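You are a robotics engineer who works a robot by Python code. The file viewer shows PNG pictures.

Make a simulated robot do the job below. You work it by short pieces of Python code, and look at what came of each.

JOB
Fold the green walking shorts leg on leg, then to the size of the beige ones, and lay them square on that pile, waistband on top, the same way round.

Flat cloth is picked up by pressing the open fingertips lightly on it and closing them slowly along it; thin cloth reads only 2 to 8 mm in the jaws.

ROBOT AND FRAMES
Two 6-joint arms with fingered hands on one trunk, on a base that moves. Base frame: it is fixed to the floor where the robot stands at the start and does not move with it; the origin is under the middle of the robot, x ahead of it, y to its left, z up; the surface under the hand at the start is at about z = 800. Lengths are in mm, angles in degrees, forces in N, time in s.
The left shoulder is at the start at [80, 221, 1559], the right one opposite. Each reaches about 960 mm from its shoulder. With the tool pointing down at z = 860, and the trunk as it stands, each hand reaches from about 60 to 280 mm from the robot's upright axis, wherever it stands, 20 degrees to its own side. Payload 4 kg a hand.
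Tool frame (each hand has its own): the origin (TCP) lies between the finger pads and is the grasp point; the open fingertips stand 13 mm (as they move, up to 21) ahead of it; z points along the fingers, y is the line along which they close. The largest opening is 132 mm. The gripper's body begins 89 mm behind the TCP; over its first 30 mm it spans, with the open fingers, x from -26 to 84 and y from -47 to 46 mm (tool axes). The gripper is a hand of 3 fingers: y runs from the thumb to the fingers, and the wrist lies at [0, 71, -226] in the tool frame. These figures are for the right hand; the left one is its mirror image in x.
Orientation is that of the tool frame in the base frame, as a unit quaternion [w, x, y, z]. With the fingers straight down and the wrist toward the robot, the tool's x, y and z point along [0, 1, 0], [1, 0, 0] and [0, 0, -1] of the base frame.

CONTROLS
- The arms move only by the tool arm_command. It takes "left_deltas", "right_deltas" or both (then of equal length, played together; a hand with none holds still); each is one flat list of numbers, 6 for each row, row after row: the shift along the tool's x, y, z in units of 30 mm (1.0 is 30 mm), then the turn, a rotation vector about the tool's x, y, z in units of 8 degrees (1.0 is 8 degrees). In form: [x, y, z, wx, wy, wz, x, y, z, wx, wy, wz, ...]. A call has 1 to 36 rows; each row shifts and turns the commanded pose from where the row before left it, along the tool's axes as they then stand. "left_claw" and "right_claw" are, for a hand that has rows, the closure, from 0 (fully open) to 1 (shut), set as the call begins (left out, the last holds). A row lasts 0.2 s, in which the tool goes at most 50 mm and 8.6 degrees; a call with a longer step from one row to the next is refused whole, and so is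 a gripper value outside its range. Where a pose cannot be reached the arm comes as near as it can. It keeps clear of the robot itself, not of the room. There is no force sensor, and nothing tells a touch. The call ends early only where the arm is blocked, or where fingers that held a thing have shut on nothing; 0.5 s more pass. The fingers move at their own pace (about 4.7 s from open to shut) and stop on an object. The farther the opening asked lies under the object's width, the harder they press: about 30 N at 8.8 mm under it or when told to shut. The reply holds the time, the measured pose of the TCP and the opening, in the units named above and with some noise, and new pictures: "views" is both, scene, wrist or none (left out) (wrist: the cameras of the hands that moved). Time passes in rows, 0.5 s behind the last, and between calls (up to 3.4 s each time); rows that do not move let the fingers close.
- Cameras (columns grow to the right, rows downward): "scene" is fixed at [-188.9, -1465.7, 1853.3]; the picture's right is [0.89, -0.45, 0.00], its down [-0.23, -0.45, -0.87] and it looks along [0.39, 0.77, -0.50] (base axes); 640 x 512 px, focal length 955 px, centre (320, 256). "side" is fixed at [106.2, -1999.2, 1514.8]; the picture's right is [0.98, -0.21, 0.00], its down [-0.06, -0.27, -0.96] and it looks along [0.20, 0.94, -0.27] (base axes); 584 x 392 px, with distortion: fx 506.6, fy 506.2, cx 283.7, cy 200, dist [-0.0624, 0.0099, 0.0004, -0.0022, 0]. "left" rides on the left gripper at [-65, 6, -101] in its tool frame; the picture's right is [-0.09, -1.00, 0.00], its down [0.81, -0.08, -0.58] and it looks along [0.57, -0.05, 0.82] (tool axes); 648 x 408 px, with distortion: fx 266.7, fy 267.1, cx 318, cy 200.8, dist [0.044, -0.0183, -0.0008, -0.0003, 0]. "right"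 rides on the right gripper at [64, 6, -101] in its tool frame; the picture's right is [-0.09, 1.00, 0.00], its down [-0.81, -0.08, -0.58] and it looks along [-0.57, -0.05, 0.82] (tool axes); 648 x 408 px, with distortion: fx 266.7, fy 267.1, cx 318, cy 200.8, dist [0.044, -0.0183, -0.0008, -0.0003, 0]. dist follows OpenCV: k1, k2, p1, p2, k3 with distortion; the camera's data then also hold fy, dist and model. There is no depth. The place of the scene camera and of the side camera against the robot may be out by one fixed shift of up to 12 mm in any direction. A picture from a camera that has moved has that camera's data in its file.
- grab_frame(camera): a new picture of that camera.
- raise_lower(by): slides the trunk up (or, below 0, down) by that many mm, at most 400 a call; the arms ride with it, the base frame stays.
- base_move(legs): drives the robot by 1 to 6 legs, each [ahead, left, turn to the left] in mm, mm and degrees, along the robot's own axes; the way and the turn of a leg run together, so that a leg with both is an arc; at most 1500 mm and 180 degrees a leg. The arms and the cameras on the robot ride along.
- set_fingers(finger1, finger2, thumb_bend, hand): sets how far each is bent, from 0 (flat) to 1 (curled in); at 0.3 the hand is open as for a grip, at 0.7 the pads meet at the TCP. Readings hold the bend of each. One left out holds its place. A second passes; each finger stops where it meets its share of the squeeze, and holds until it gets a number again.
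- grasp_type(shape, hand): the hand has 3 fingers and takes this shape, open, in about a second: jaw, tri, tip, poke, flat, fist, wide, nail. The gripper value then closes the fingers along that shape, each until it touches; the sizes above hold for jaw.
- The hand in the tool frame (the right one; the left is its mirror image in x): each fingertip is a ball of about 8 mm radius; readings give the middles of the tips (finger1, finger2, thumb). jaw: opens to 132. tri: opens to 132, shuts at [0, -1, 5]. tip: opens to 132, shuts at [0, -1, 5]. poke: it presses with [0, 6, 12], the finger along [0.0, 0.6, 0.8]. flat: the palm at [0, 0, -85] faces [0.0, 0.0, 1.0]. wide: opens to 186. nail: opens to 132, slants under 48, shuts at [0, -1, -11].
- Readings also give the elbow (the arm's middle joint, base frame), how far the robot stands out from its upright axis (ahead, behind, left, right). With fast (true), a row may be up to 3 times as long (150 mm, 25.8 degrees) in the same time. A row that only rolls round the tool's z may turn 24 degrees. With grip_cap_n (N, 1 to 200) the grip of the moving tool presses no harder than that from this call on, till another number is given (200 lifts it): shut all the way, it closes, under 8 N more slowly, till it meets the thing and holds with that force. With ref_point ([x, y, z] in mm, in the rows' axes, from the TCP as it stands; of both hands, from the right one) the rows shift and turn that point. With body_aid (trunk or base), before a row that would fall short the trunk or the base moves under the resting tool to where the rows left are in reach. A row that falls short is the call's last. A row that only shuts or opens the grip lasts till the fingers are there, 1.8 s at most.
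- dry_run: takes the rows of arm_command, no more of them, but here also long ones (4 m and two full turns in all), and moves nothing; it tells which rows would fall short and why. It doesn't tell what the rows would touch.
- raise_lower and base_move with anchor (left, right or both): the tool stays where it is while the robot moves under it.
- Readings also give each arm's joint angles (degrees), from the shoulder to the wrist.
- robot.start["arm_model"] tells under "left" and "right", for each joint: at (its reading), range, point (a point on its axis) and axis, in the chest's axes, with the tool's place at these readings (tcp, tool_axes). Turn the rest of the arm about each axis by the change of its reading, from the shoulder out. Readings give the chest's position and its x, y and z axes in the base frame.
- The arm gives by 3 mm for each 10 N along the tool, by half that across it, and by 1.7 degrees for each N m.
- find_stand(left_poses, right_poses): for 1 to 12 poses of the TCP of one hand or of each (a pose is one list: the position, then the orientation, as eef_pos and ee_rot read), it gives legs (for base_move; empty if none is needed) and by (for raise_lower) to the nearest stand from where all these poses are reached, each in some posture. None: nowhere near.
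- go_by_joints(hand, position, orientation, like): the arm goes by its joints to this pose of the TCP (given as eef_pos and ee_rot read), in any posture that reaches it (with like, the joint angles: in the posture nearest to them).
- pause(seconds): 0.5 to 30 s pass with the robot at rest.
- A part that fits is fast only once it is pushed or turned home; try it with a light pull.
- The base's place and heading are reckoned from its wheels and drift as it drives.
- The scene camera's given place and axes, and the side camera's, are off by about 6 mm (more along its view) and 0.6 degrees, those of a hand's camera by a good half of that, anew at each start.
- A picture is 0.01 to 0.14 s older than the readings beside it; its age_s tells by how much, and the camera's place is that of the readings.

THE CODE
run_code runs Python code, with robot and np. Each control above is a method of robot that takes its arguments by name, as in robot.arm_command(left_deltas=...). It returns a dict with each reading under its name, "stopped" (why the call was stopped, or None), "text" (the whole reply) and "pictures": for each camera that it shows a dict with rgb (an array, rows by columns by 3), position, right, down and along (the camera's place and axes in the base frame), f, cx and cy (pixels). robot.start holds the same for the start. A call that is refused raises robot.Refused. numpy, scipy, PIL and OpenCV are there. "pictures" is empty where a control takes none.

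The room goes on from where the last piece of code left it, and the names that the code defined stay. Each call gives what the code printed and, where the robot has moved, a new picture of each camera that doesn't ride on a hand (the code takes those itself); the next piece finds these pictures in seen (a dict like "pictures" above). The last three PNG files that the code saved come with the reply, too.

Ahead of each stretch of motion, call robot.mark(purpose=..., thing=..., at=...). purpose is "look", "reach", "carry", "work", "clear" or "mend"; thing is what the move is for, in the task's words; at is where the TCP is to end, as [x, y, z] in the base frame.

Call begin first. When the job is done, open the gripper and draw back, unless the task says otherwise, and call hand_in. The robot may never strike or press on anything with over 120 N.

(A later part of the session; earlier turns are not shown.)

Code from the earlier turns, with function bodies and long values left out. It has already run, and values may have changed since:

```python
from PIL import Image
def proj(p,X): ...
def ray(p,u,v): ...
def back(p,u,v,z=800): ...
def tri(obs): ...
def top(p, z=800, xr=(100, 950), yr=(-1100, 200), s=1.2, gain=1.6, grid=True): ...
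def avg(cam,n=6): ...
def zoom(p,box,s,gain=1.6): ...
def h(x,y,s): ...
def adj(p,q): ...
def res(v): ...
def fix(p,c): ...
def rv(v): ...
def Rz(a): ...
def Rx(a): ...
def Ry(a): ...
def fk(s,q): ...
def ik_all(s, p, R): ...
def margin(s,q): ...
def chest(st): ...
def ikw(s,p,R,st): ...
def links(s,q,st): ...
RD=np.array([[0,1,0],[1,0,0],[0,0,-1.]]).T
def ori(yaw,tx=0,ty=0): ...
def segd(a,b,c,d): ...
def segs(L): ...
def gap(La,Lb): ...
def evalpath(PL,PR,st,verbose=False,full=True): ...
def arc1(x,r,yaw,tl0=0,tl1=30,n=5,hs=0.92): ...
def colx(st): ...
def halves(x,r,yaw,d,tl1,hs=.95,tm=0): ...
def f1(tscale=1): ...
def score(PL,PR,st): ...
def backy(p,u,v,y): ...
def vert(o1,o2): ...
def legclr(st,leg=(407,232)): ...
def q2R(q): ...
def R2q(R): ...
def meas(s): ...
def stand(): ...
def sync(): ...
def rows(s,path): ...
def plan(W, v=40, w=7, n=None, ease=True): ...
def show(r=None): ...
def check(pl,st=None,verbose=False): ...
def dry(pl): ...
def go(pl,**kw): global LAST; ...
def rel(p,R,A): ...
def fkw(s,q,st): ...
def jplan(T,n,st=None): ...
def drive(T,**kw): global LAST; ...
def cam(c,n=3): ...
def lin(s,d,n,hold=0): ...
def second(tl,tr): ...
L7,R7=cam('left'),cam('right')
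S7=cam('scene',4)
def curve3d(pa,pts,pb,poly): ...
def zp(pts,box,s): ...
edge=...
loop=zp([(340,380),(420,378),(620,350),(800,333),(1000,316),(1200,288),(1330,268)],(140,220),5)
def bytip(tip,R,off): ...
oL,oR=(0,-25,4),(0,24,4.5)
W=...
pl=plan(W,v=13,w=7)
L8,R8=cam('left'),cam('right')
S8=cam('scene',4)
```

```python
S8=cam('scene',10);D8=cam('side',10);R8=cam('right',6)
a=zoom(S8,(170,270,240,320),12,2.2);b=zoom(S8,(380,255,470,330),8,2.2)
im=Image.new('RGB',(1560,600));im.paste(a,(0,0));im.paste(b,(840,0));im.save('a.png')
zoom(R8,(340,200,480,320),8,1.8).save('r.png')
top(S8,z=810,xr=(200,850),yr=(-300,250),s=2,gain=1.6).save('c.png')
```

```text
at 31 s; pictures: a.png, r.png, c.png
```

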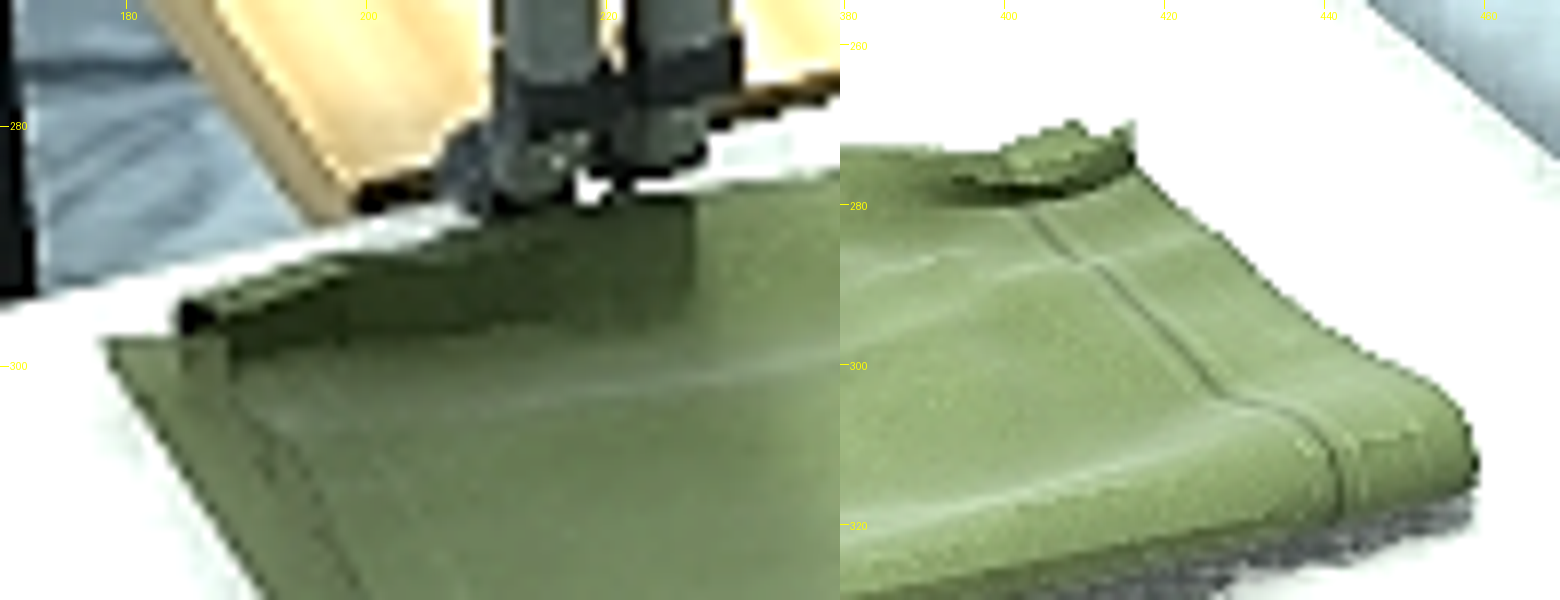

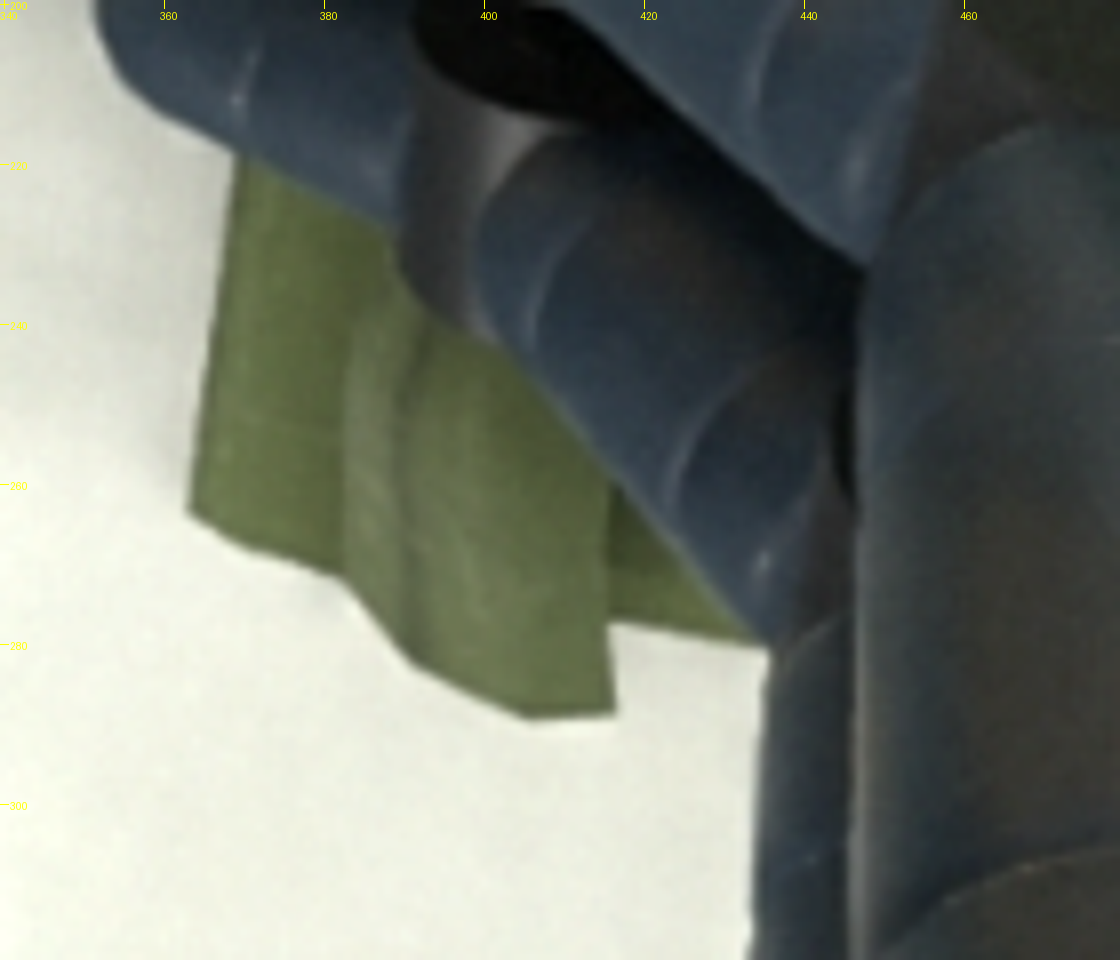

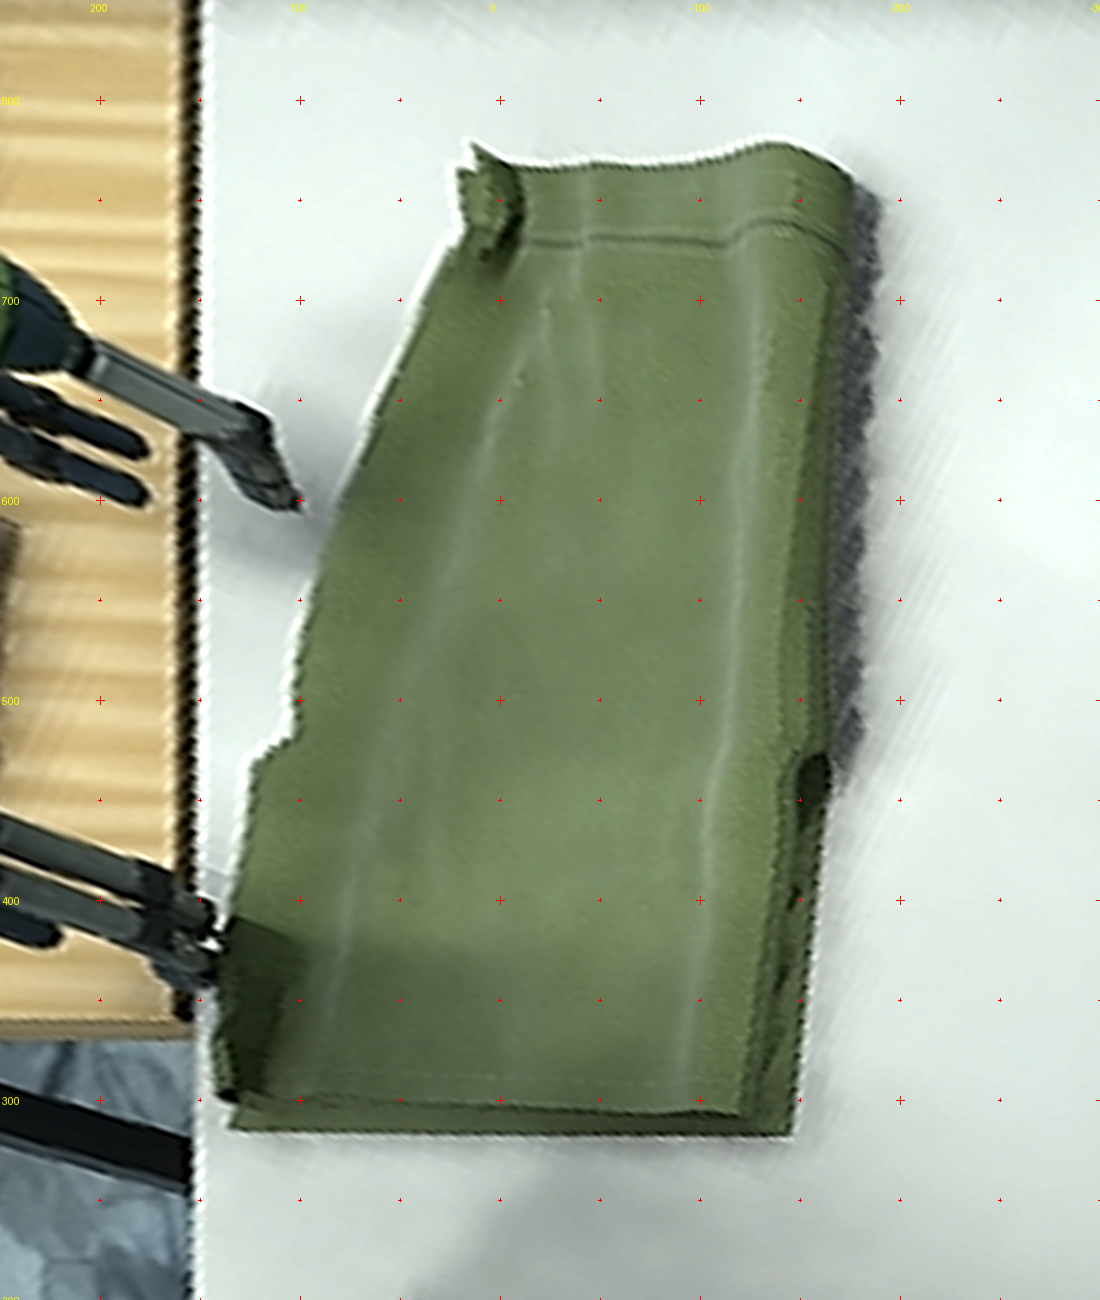

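```python
print(tri([(R8,416,288),(S8,187,296)]),tri([(R8,390.5,282),(S8,184.5,294.5)]))
robot.mark(purpose='mend',thing='smooth the two curled corners of the green shorts',at=[742,55,838])
W=dict(left=[bytip(t,ori(90,tx=a),oL) for t,a in [((630,70,850),20),((725,-30,852),20),((741,-42,832),20),((742,-34,820),20),((742,0,819),20),((742,28,820),20),((742,42,832),20)]],
       right=[bytip(t,ori(-90,tx=a),oR) for t,a in [((358,132,848),20),((316,90,850),20),((308,82,833),20),((308,90,821),20),((308,122,819),20),((308,150,819),20),((308,162,832),20)]])
pl=plan(W,v=17,w=7);check(pl);go(pl)
L9,R9=cam('left'),cam('right');S9=cam('scene',4)
zoom(L9,(0,0,648,408),2,2).save('l.png');zoom(R9,(0,0,648,408),2,2).save('r.png');zoom(S9,(140,220,480,400),5).save('a.png')
```

```text
(array([299.3191942 , 115.0244491 , 821.74509198]), [np.float64(0.8748483004406856), np.float64(0.8748483004404662)]) (array([297.73176161, 128.74943218, 819.00909562]), [np.float64(0.32327030831597947), np.float64(0.32327030831598424)])
rows 21 margin,gap,wall,elbow [ 23.  51.  44. 320.]
t 35.2 stopped None base [139.2, -25.1, -28.0] chest z 1558.6
  left [742.   63.2 845.4] err [ 0.  -0.9  1.1] 0.1deg gap 32.0 tips [[-11.6, 23.3, 5.4], [12.0, 23.6, 4.6], [-0.4, -24.9, 3.9]] q [16.8, 11.2, 0.0, 65.5, 20.4, -73.6, 95.9]
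  right [308.4 182.  844.4] err [ 0.4 -1.  -0. ] 0.2deg gap 31.2 tips [[12.4, 22.9, 4.7], [-12.1, 24.4, 4.5], [-0.1, -25.6, 4.0]] q [-83.7, 1.1, 0.0, 69.1, 64.8, -32.6, 100.1]
at 35 s; pictures: scene, side, l.png, r.png, a.png
```

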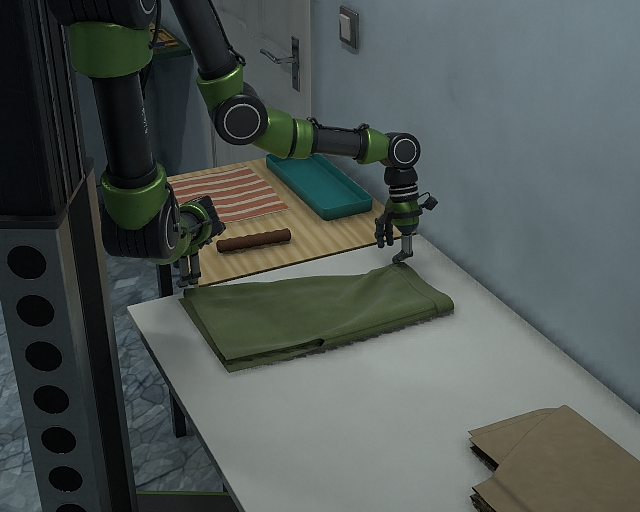

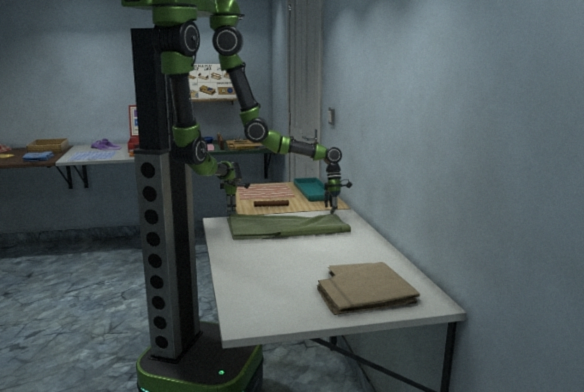

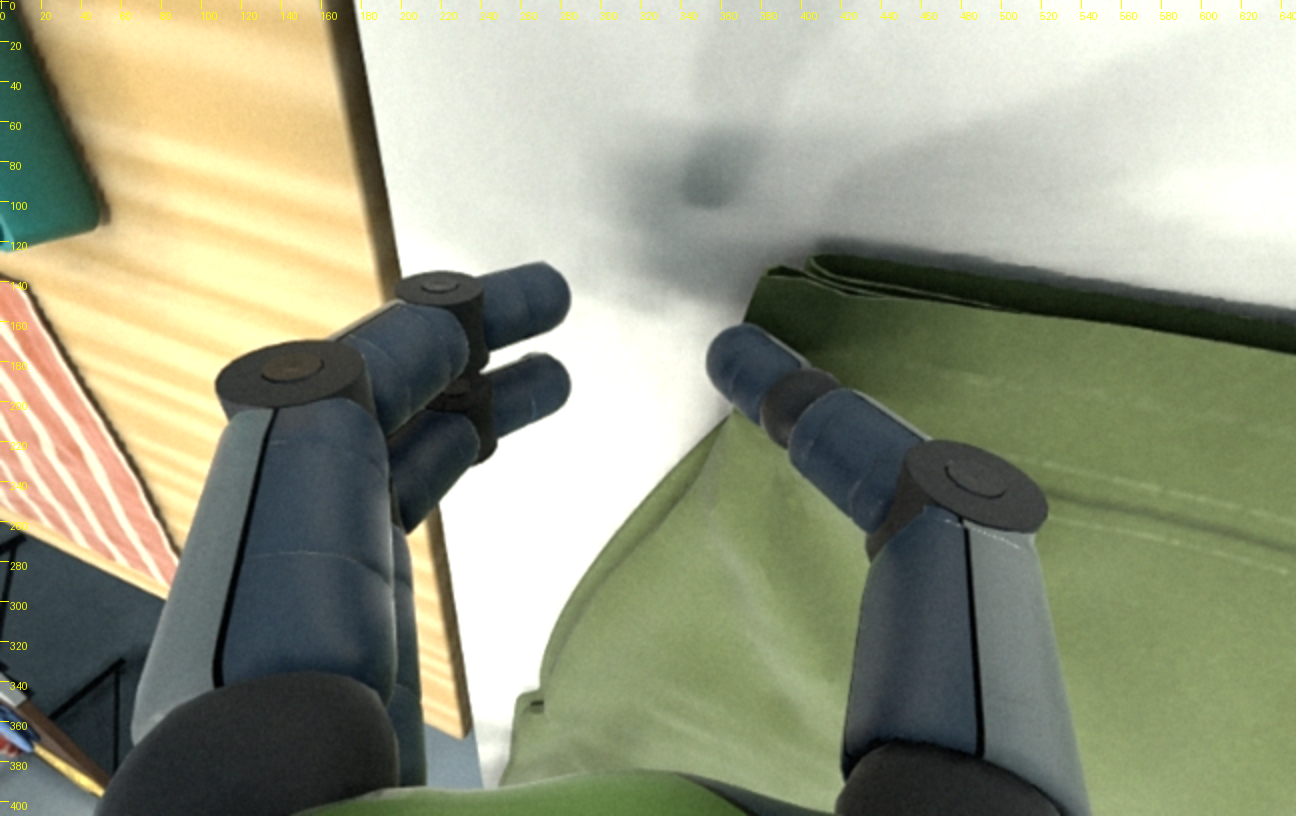

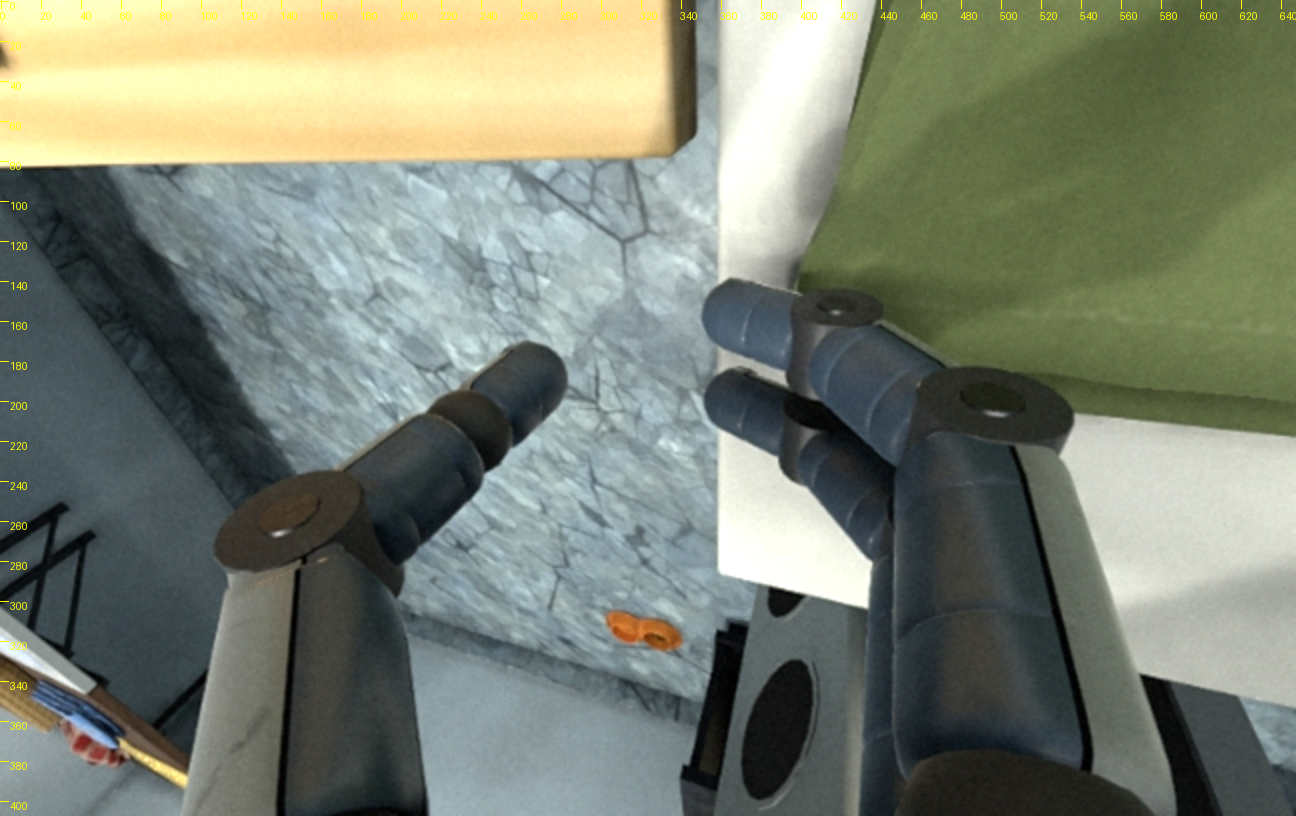

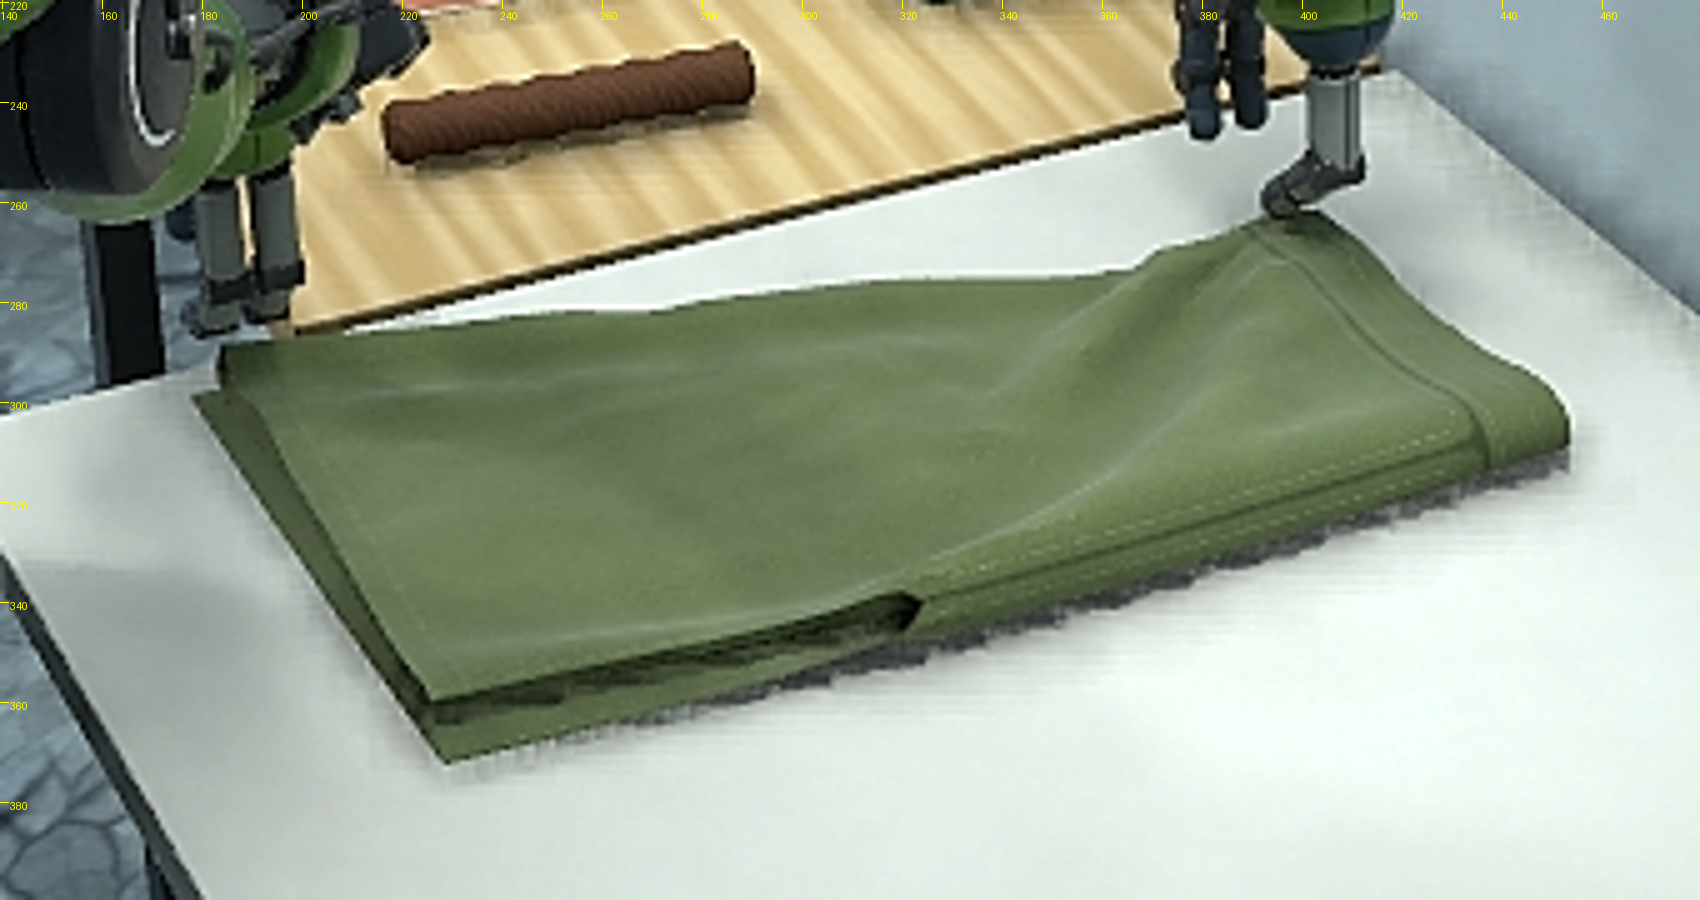

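```python
print('top corner',tri([(L9,383,137),(S9,402,261.5)]),'lower corner',back(L9,403,132,808).round())
top(S9,z=812,xr=(200,850),yr=(-300,250),s=2,gain=1.6).save('c.png')
def ori2(yaw,tx=0,b=0): return Ry(-b)@Rx(tx)@Rz(yaw)@RD     # b: fingers swing toward +x
YM=-62
def ph2(D_):
    a=[(742,814,0,6),(735,850,5,14),(700,930,22,14),(620,1000,40,14)]
    b=[(620-D_,1000,40,14),(370,935,60,14),(320,880,75,14),(305,850,80,14)]
    f=lambda q:([(np.array([x,YM+68,z]),ori2(90,-t,b)) for x,z,b,t in q],[(np.array([x,YM-68,z]),ori2(-90,t,b)) for x,z,b,t in q])
    return f(a),f(b)
for D_ in (150,200,240):
    A_,B_=ph2(D_);c=[]
    for x0 in (0,40,80,120):
        for z in (1250,1300,1350,1400,1450,1500,1555):
            e=evalpath(*A_,(x0,YM,0,z));e2=evalpath(*B_,(x0-D_,YM,0,z))
            if e and e2: c.append((min(e[0],e2[0]).round(),x0,z,np.round(e).tolist(),np.round(e2).tolist()))
    c.sort(key=lambda b:-b[0]);print(D_,c[:4])
A_,B_=ph2(200);evalpath(*A_,(60,YM,0,1400),verbose=True);evalpath(*B_,(-140,YM,0,1400),verbose=True)
```

```text
top corner (array([761.51849537,  43.98141086, 818.66279191]), [np.float64(0.5841754498236401), np.float64(0.5841754498235219)]) lower corner [763.  36. 808.]
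150 [(np.float64(25.0), 120, 1450, [25.0, 59.0, 44.0, 211.0], [25.0, 86.0, 393.0, 211.0]), (np.float64(24.0), 80, 1400, [25.0, 59.0, 44.0, 159.0], [24.0, 86.0, 393.0, 159.0]), (np.float64(20.0), 40, 1350, [24.0, 59.0, 44.0, 116.0], [20.0, 86.0, 393.0, 116.0]), (np.float64(19.0), 120, 1400, [19.0, 59.0, 44.0, 159.0], [19.0, 86.0, 393.0, 159.0])]
200 [(np.float64(25.0), 80, 1400, [25.0, 59.0, 44.0, 159.0], [25.0, 86.0, 443.0, 159.0]), (np.float64(25.0), 120, 1450, [25.0, 59.0, 44.0, 211.0], [25.0, 86.0, 443.0, 211.0]), (np.float64(24.0), 40, 1350, [24.0, 59.0, 44.0, 116.0], [26.0, 86.0, 443.0, 114.0]), (np.float64(19.0), 0, 1250, [20.0, 59.0, 44.0, 47.0], [19.0, 86.0, 443.0, 9.0])]
240 [(np.float64(25.0), 80, 1400, [25.0, 59.0, 44.0, 159.0], [25.0, 86.0, 483.0, 159.0]), (np.float64(25.0), 120, 1450, [25.0, 59.0, 44.0, 211.0], [25.0, 86.0, 483.0, 211.0]), (np.float64(24.0), 40, 1350, [24.0, 59.0, 44.0, 116.0], [26.0, 86.0, 483.0, 109.0]), (np.float64(22.0), 40, 1300, [22.0, 59.0, 44.0, 73.0], [22.0, 86.0, 483.0, 59.0])]
[742   6 814] [ -6.  42.  33.  47. -76.  84.] [ 742 -130  814] [ -6.  42.  33.  47. -76.  84.] m 18 gap 59 wall 44 elbow 285
[735   6 850] [ -3.  33.  53.  54. -83.  85.] [ 735 -130  850] [ -3.  33.  53.  54. -83.  85.] m 32 gap 86 wall 60 elbow 244
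[700   6 930] [ -4.  17.  90.  53. -84.  88.] [ 700 -130  930] [ -4.  17.  90.  53. -84.  88.] m 31 gap 86 wall 127 elbow 188
[ 620    6 1000] [ -5.  -1. 119.  52. -80.  83.] [ 620 -130 1000] [ -5.  -1. 119.  52. -80.  83.] m 28 gap 86 wall 243 elbow 160
[ 420    6 1000] [ -5.  -1. 119.  52. -80.  83.] [ 420 -130 1000] [ -5.  -1. 119.  52. -80.  83.] m 28 gap 86 wall 443 elbow 160
[370   6 935] [ -7. -19. 116.  64. -56.  46.] [ 370 -130  935] [ -7. -19. 116.  64. -56.  46.] m 31 gap 86 wall 532 elbow 169
[320   6 880] [ -9. -27. 103.  91. -45.   2.] [ 320 -130  880] [ -9. -27. 103.  91. -45.   2.] m 39 gap 87 wall 607 elbow 184
[305   6 850] [-10. -27.  95. 104. -46. -17.] [ 305 -130  850] [-10. -27.  95. 104. -46. -17.] m 39 gap 87 wall 625 elbow 183
at 35 s; pictures: c.png
```

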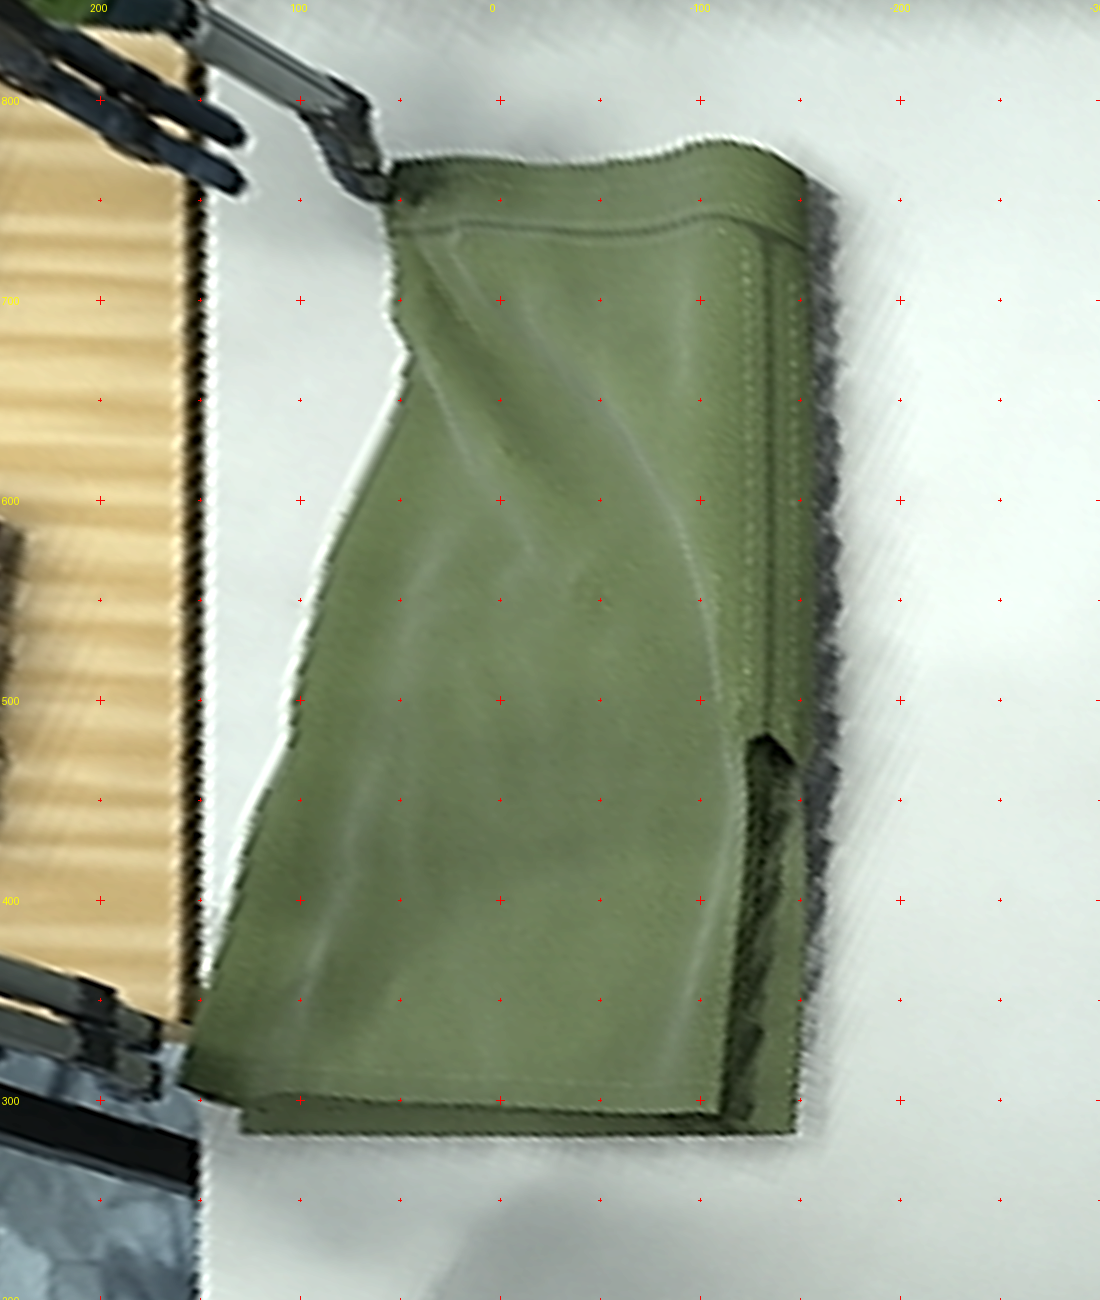

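```python
W=dict(left=[([738,60,875],ori2(90,12)),([720,42,895],ori2(90,2)),([695,25,900],ori2(90,-6))],
       right=[([335,150,885],ori2(-90,18)),([490,-40,915],ori2(-90,12)),([650,-145,915],ori2(-90,6))])
pl=plan(W,v=42,w=7);check(pl,verbose=True);dry(pl)
E=([pl['left'][-1]],[pl['right'][-1]])
for st in [(139,-25,-28,1400),(110,-50,-14,1400),(80,-75,0,1400)]: evalpath(*E,st,verbose=True)
```

```text
[741.  63. 853.] [ 18.  11.  67.  22. -75.  94.] [314. 176. 856.] [-82.   1.  71.  63. -34. 102.] m 25 gap 86 wall 45 elbow 323
[739.  61. 871.] [ 20.   9.  72.  26. -79.  93.] [328. 159. 879.] [-79.  -1.  78.  57. -40. 108.] m 28 gap 62 wall 47 elbow 321
[736.  58. 879.] [ 22.   8.  74.  29. -80.  92.] [349. 132. 891.] [-74.  -2.  82.  55. -46. 108.] m 33 gap 57 wall 50 elbow 321
[733.  55. 884.] [ 22.   7.  76.  31. -81.  92.] [372. 101. 899.] [-69.  -3.  84.  54. -52. 107.] m 34 gap 65 wall 53 elbow 320
[731.  52. 888.] [ 23.   7.  77.  32. -82.  91.] [397.  68. 905.] [-62.  -3.  86.  54. -58. 104.] m 33 gap 78 wall 55 elbow 320
[728.  49. 891.] [ 23.   6.  78.  34. -83.  91.] [422.  34. 910.] [-56.  -3.  86.  53. -64. 102.] m 32 gap 95 wall 58 elbow 321
[725.  46. 893.] [ 23.   6.  79.  36. -83.  91.] [450.   1. 913.] [-50.  -1.  85.  53. -69.  99.] m 32 gap 109 wall 61 elbow 322
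[722.  43. 894.] [ 24.   5.  80.  37. -83.  90.] [478. -29. 915.] [-45.   2.  83.  52. -74.  96.] m 32 gap 122 wall 65 elbow 324
[718.  40. 896.] [ 24.   4.  80.  39. -84.  90.] [508. -55. 915.] [-41.   5.  79.  52. -77.  94.] m 31 gap 113 wall 69 elbow 326
[713.  37. 897.] [ 25.   4.  81.  41. -84.  89.] [540. -80. 915.] [-37.  10.  74.  50. -79.  91.] m 31 gap 103 wall 73 elbow 325
[708.  33. 899.] [ 25.   3.  82.  43. -84.  89.] [ 574. -102.  915.] [-34.  15.  67.  49. -80.  88.] m 31 gap 101 wall 79 elbow 324
[702.  29. 900.] [ 26.   2.  83.  44. -85.  88.] [ 609. -124.  915.] [-32.  22.  58.  48. -80.  85.] m 30 gap 98 wall 84 elbow 324
[697.  26. 900.] [ 26.   1.  83.  46. -85.  88.] [ 637. -138.  915.] [-31.  27.  49.  48. -79.  82.] m 30 gap 97 wall 89 elbow 323
[695.  25. 900.] [ 26.   1.  83.  46. -85.  87.] [ 650. -145.  915.] [-30.  31.  44.  47. -78.  80.] m 29 gap 99 wall 91 elbow 323
rows 14 margin,gap,wall,elbow [ 25.  57.  45. 320.]
every row is in reach
left fingertips at the last pose, as now bent (base frame): [[707.0, 48.0, 893.0], [683.0, 48.0, 893.0], [695.0, -1.0, 899.0]]
right fingertips at the last pose, as now bent (base frame): [[662.0, -170.0, 907.0], [638.0, -170.0, 907.0], [650.0, -121.0, 913.0]]
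[695.  25. 900.] [  26.    2.  110.   48. -103.  107.] [ 650. -145.  915.] [-30.  27.  78.  47. -99. 102.] m 12 gap 99 wall 91 elbow 162
[695.  25. 900.] [  11.   12.   96.   47. -101.  106.] [ 650. -145.  915.] [-19.  22.  84.  46. -98. 106.] m 14 gap 99 wall 91 elbow 178
[695.  25. 900.] [ -3.  25.  78.  46. -97. 101.] [ 650. -145.  915.] [ -7.  19.  90.  46. -98. 108.] m 17 gap 99 wall 91 elbow 193
at 35 s; pictures: scene, side
```

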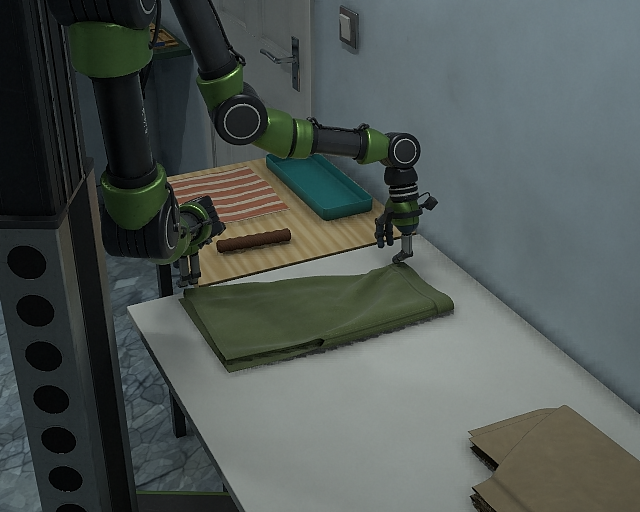

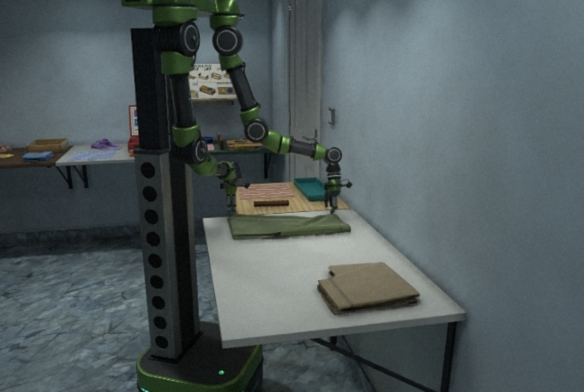

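```python
robot.mark(purpose='reach',thing='waistband of the green shorts',at=[742,15,815])
go(pl,left_claw=0.6,right_claw=0.6)
LAST=robot.raise_lower(by=-158,anchor='both');show();sync()
if not LAST['stopped']:
    drive((80,-78,0),anchor='both')
else: print(LAST['text'])
L10,R10=cam('left'),cam('right');S10=cam('scene',4)
zoom(L10,(0,0,648,408),2,2).save('l.png');zoom(R10,(0,0,648,408),2,2).save('r.png')
```

```text
t 38.8 stopped None base [139.2, -25.1, -28.0] chest z 1558.6
  left [694.8  24.1 900.5] err [-0.2 -0.9  0.5] 0.2deg gap 52.8 tips [[-12.3, 33.9, 4.7], [12.3, 33.6, 5.6], [-0.1, -35.9, 4.1]] q [25.2, 0.4, 0.0, 85.1, 46.1, -84.8, 88.6]
  right [ 650.5 -146.4  914. ] err [ 0.5 -1.4 -1. ] 0.2deg gap 52.8 tips [[11.7, 33.5, 4.6], [-12.4, 34.5, 4.7], [0.4, -36.5, 4.5]] q [-29.5, 29.7, 0.0, 46.3, 46.8, -79.3, 80.8]
t 41.8 stopped None base [139.2, -25.1, -28.0] chest z 1400.3
  left [694.7  23.7 901.2] err [-0.3 -1.3  1.2] 0.2deg gap 52.8 tips [[-12.3, 33.9, 4.7], [12.3, 33.6, 5.6], [-0.1, -35.9, 4.1]] q [25.2, 1.4, 0.0, 110.7, 47.4, -103.1, 108.0]
  right [ 649.9 -146.1  914.7] err [-0.1 -1.1 -0.3] 0.2deg gap 52.8 tips [[11.7, 33.5, 4.6], [-12.4, 34.5, 4.7], [0.4, -36.5, 4.5]] q [-29.6, 26.4, 0.0, 78.7, 46.6, -99.4, 101.8]
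leg [-45.1 -66.3  28. ]
t 46.4 stopped None base [82.7, -76.0, 0.2] chest z 1400.4
  left [694.4  22.9 900.4] err [0. 0. 0.] 0.0deg gap 52.8 tips [[-12.3, 33.9, 4.7], [12.3, 33.6, 5.6], [-0.1, -35.9, 4.1]] q [-3.1, 24.5, 0.0, 79.4, 46.2, -97.3, 101.9]
  right [ 649.4 -147.6  914.1] err [0. 0. 0.] 0.0deg gap 52.8 tips [[11.7, 33.5, 4.6], [-12.4, 34.5, 4.7], [0.4, -36.5, 4.5]] q [-6.3, 18.3, 0.0, 90.9, 46.5, -98.8, 108.3]
at 46 s; pictures: scene, side, l.png, r.png
```

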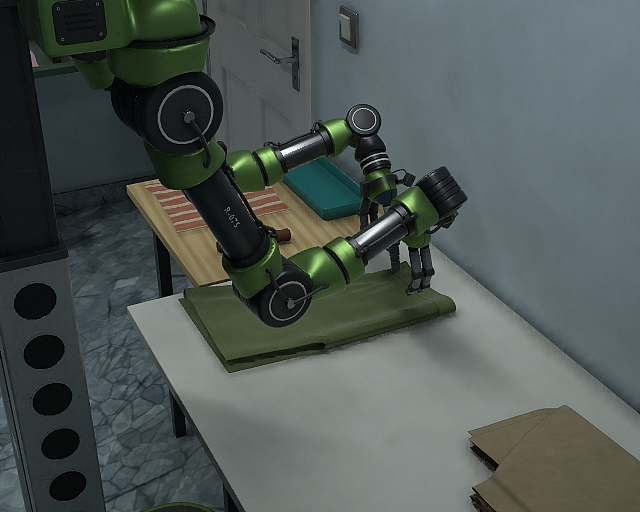

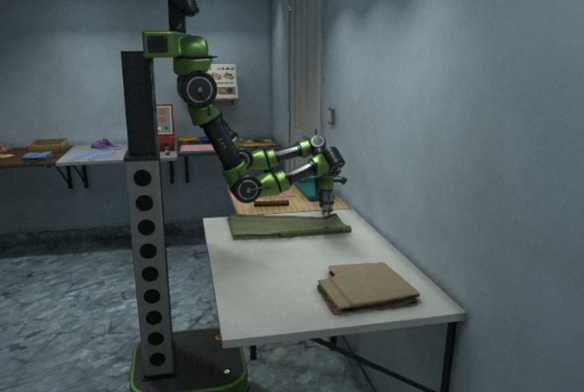

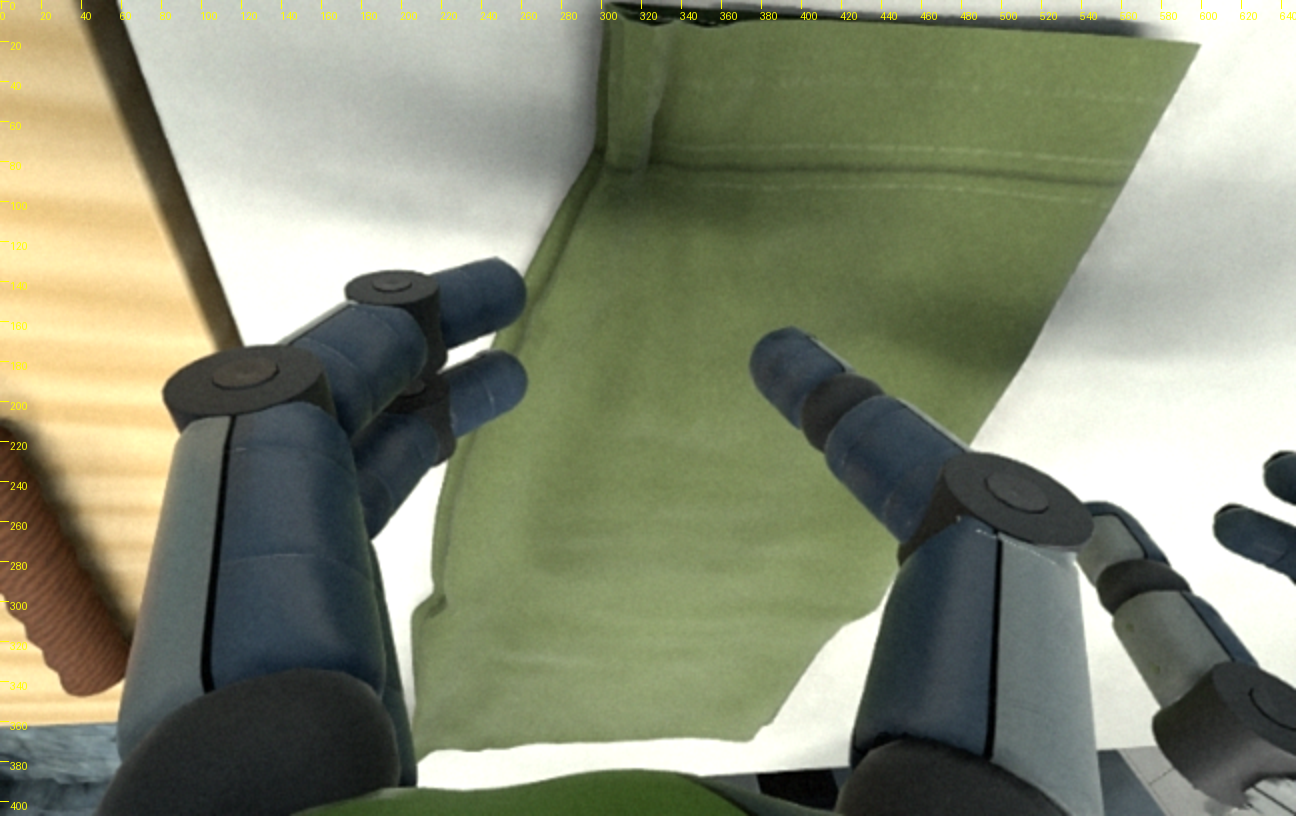

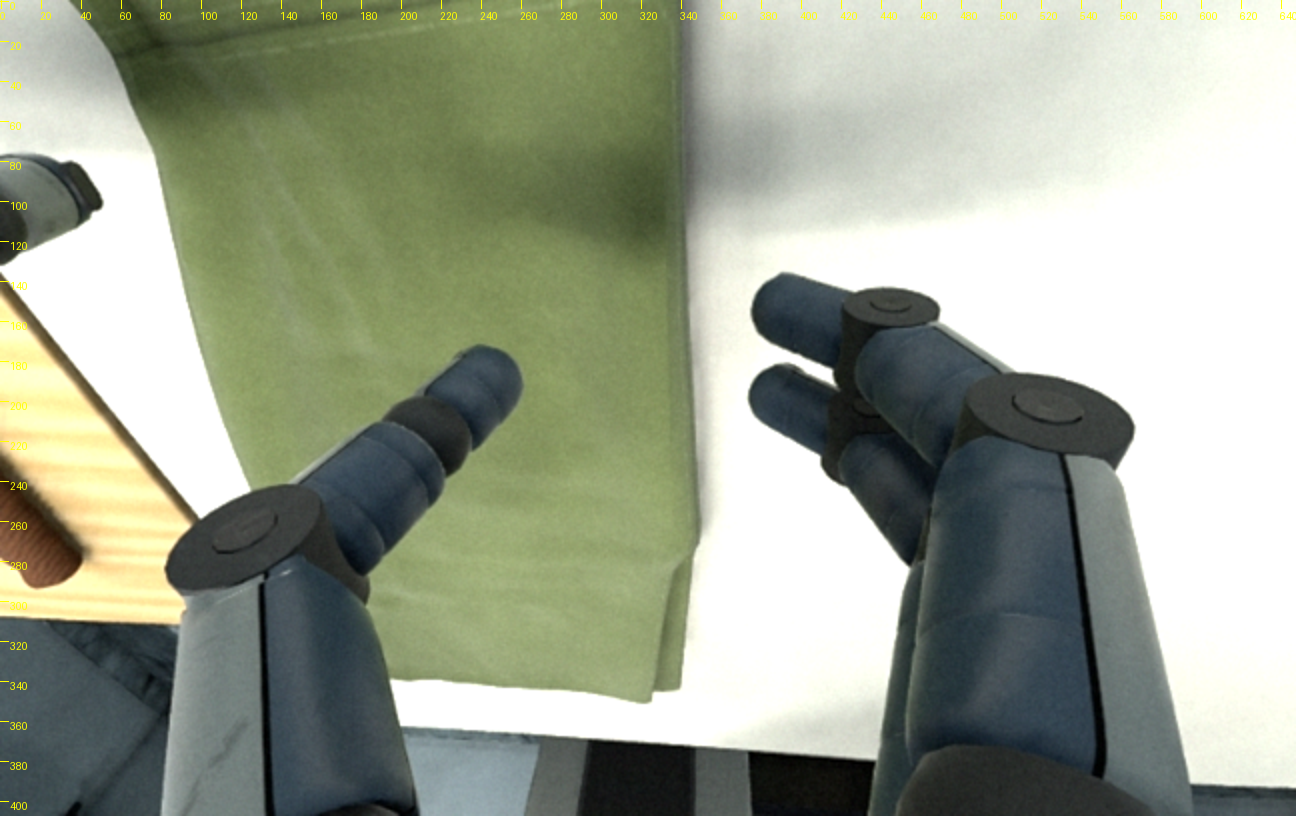

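```python
top(L10,z=810,xr=(230,800),yr=(-260,220),s=2,gain=1.6).save('l.png')
top(R10,z=810,xr=(230,800),yr=(-260,220),s=2,gain=1.6).save('r.png')
print('lower corner',back(L10,302,2,806).round(1),'lower seam',back(L10,296,76,806).round(1),'top edge',back(L10,304,45,815).round(1))
print('fold at waist',back(L10,598,23,818).round(1),[back(R10,340,5,z).round(1) for z in (808,815)])
print('hem inner low',back(R10,339,344,804).round(),'top',back(R10,324,351,818).round())
```

```text
lower corner [761.4  29.2 806. ] lower seam [722.3  31.3 806. ] top edge [741.2  27.5 815. ]
fold at waist [ 766.1 -153.3  818. ] [array([ 717.1, -157.1,  808. ]), array([ 717. , -157.4,  815. ])]
hem inner low [ 297. -135.  804.] top [ 302. -114.  818.]
at 46 s; pictures: l.png, r.png
```

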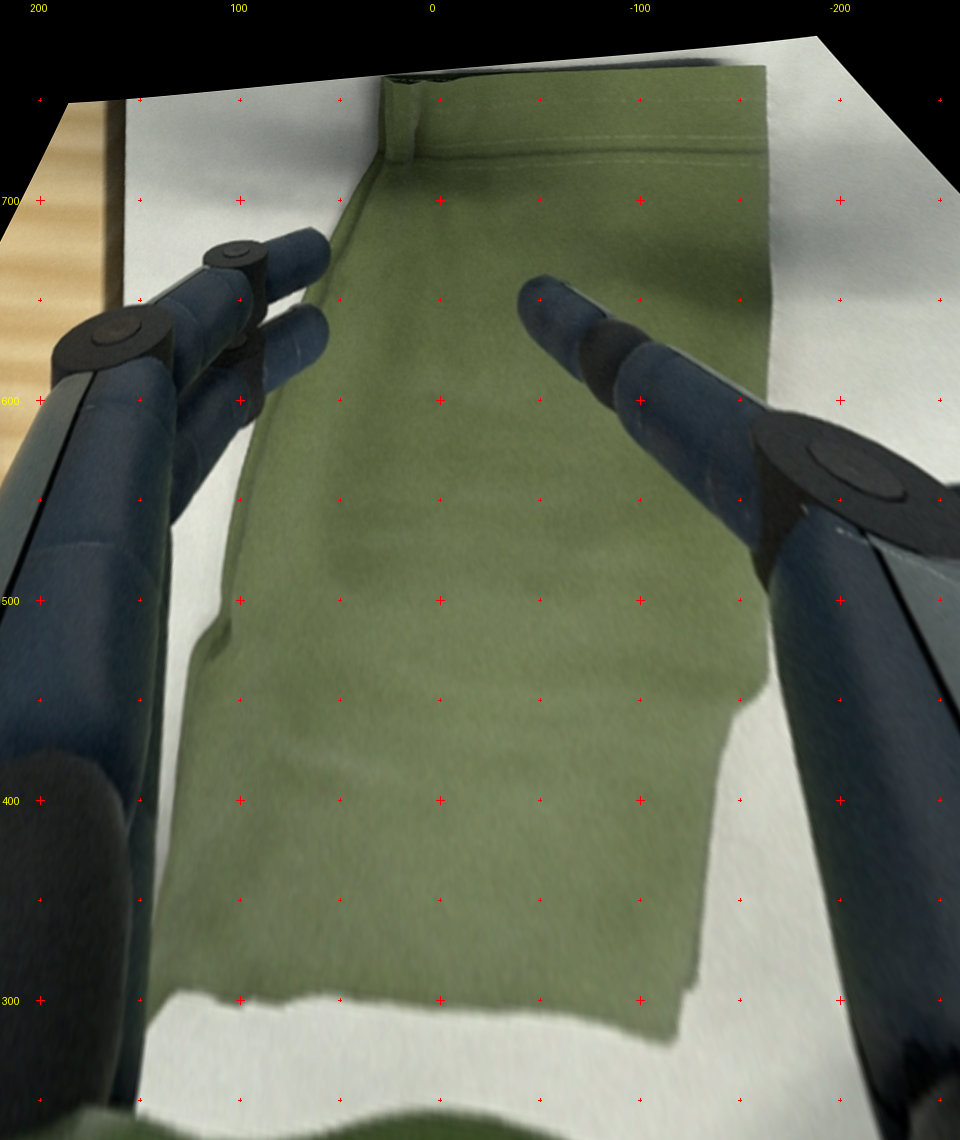

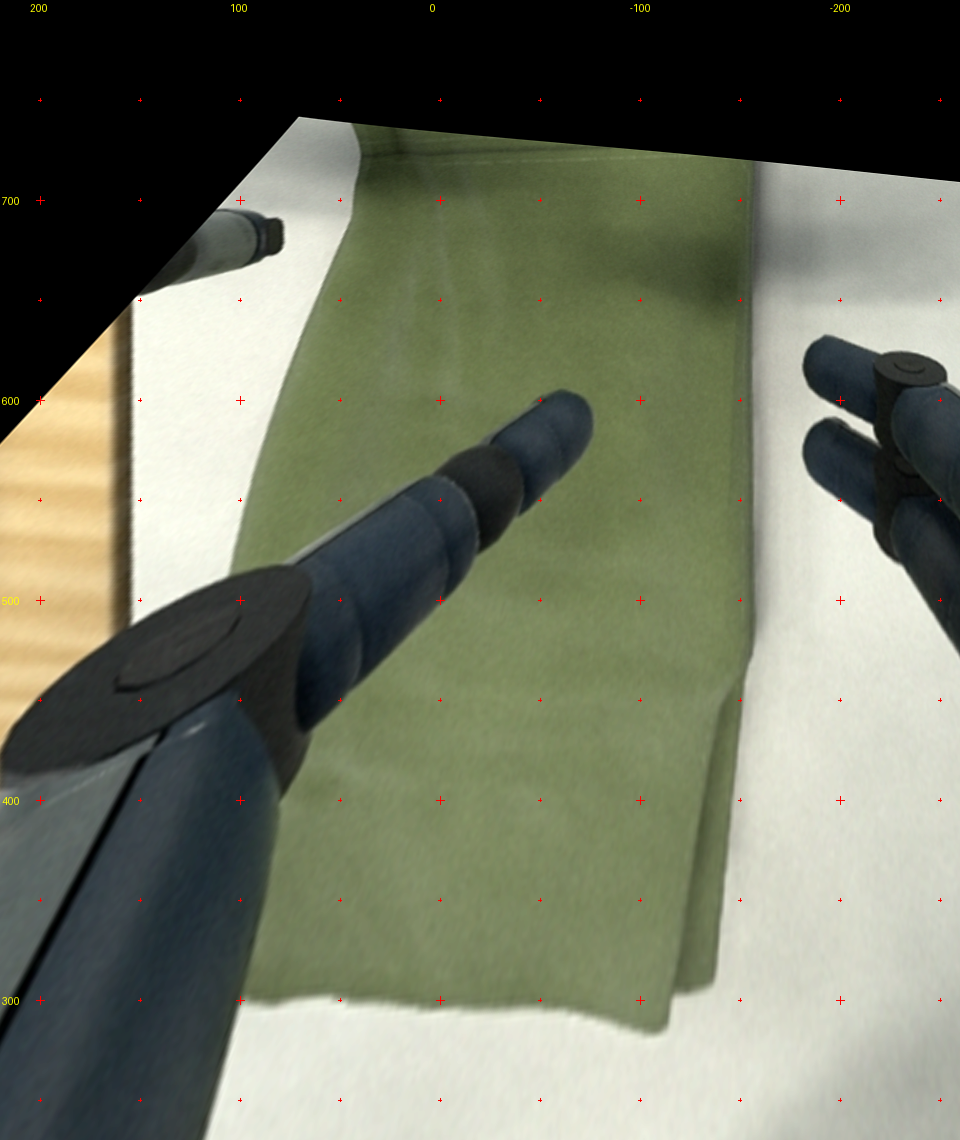

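```python
def at_thumb(s,th,tilt,half,b=0):
    R=ori2(90,-tilt,b) if s=='left' else ori2(-90,tilt,b)
    return bytip(th,R,(0,-half,4))
TL,TR=np.array([741,-21,812.]),np.array([741,-108,812.])
W=dict(left=[at_thumb('left',TL+d,4,32) for d in ([-6,2,45],[0,0,14],[0,0,0])],
       right=[at_thumb('right',TR+d,4,32) for d in ([-12,-2,48],[0,0,14],[0,0,0])])
pl=plan(W,v=17);check(pl);go(pl,left_claw=0.65,right_claw=0.65)
L11,R11=cam('left'),cam('right')
zoom(L11,(120,40,560,320),3,2.3).save('l.png');zoom(R11,(80,40,520,320),3,2.3).save('r.png')
```

```text
rows 11 margin,gap,wall,elbow [ 17.  67.  45. 197.]
t 49.1 stopped None base [82.7, -76.0, 0.2] chest z 1400.7
  left [741.5  11.2 816.7] err [ 0.5 -0.   2.9] 0.4deg gap 45.2 tips [[-12.3, 31.0, 5.1], [11.5, 30.5, 4.6], [0.1, -32.5, 4.1]] q [-4.6, 34.6, 0.0, 49.1, 44.6, -82.1, 88.5]
  right [ 741.5 -140.2  816.3] err [0.5 0.  2.5] 0.3deg gap 46.0 tips [[12.1, 30.2, 4.8], [-11.8, 29.8, 4.8], [-0.5, -32.3, 3.4]] q [-6.8, 35.2, 0.0, 47.9, 44.6, -80.2, 89.9]
at 49 s; pictures: scene, side, l.png, r.png
```

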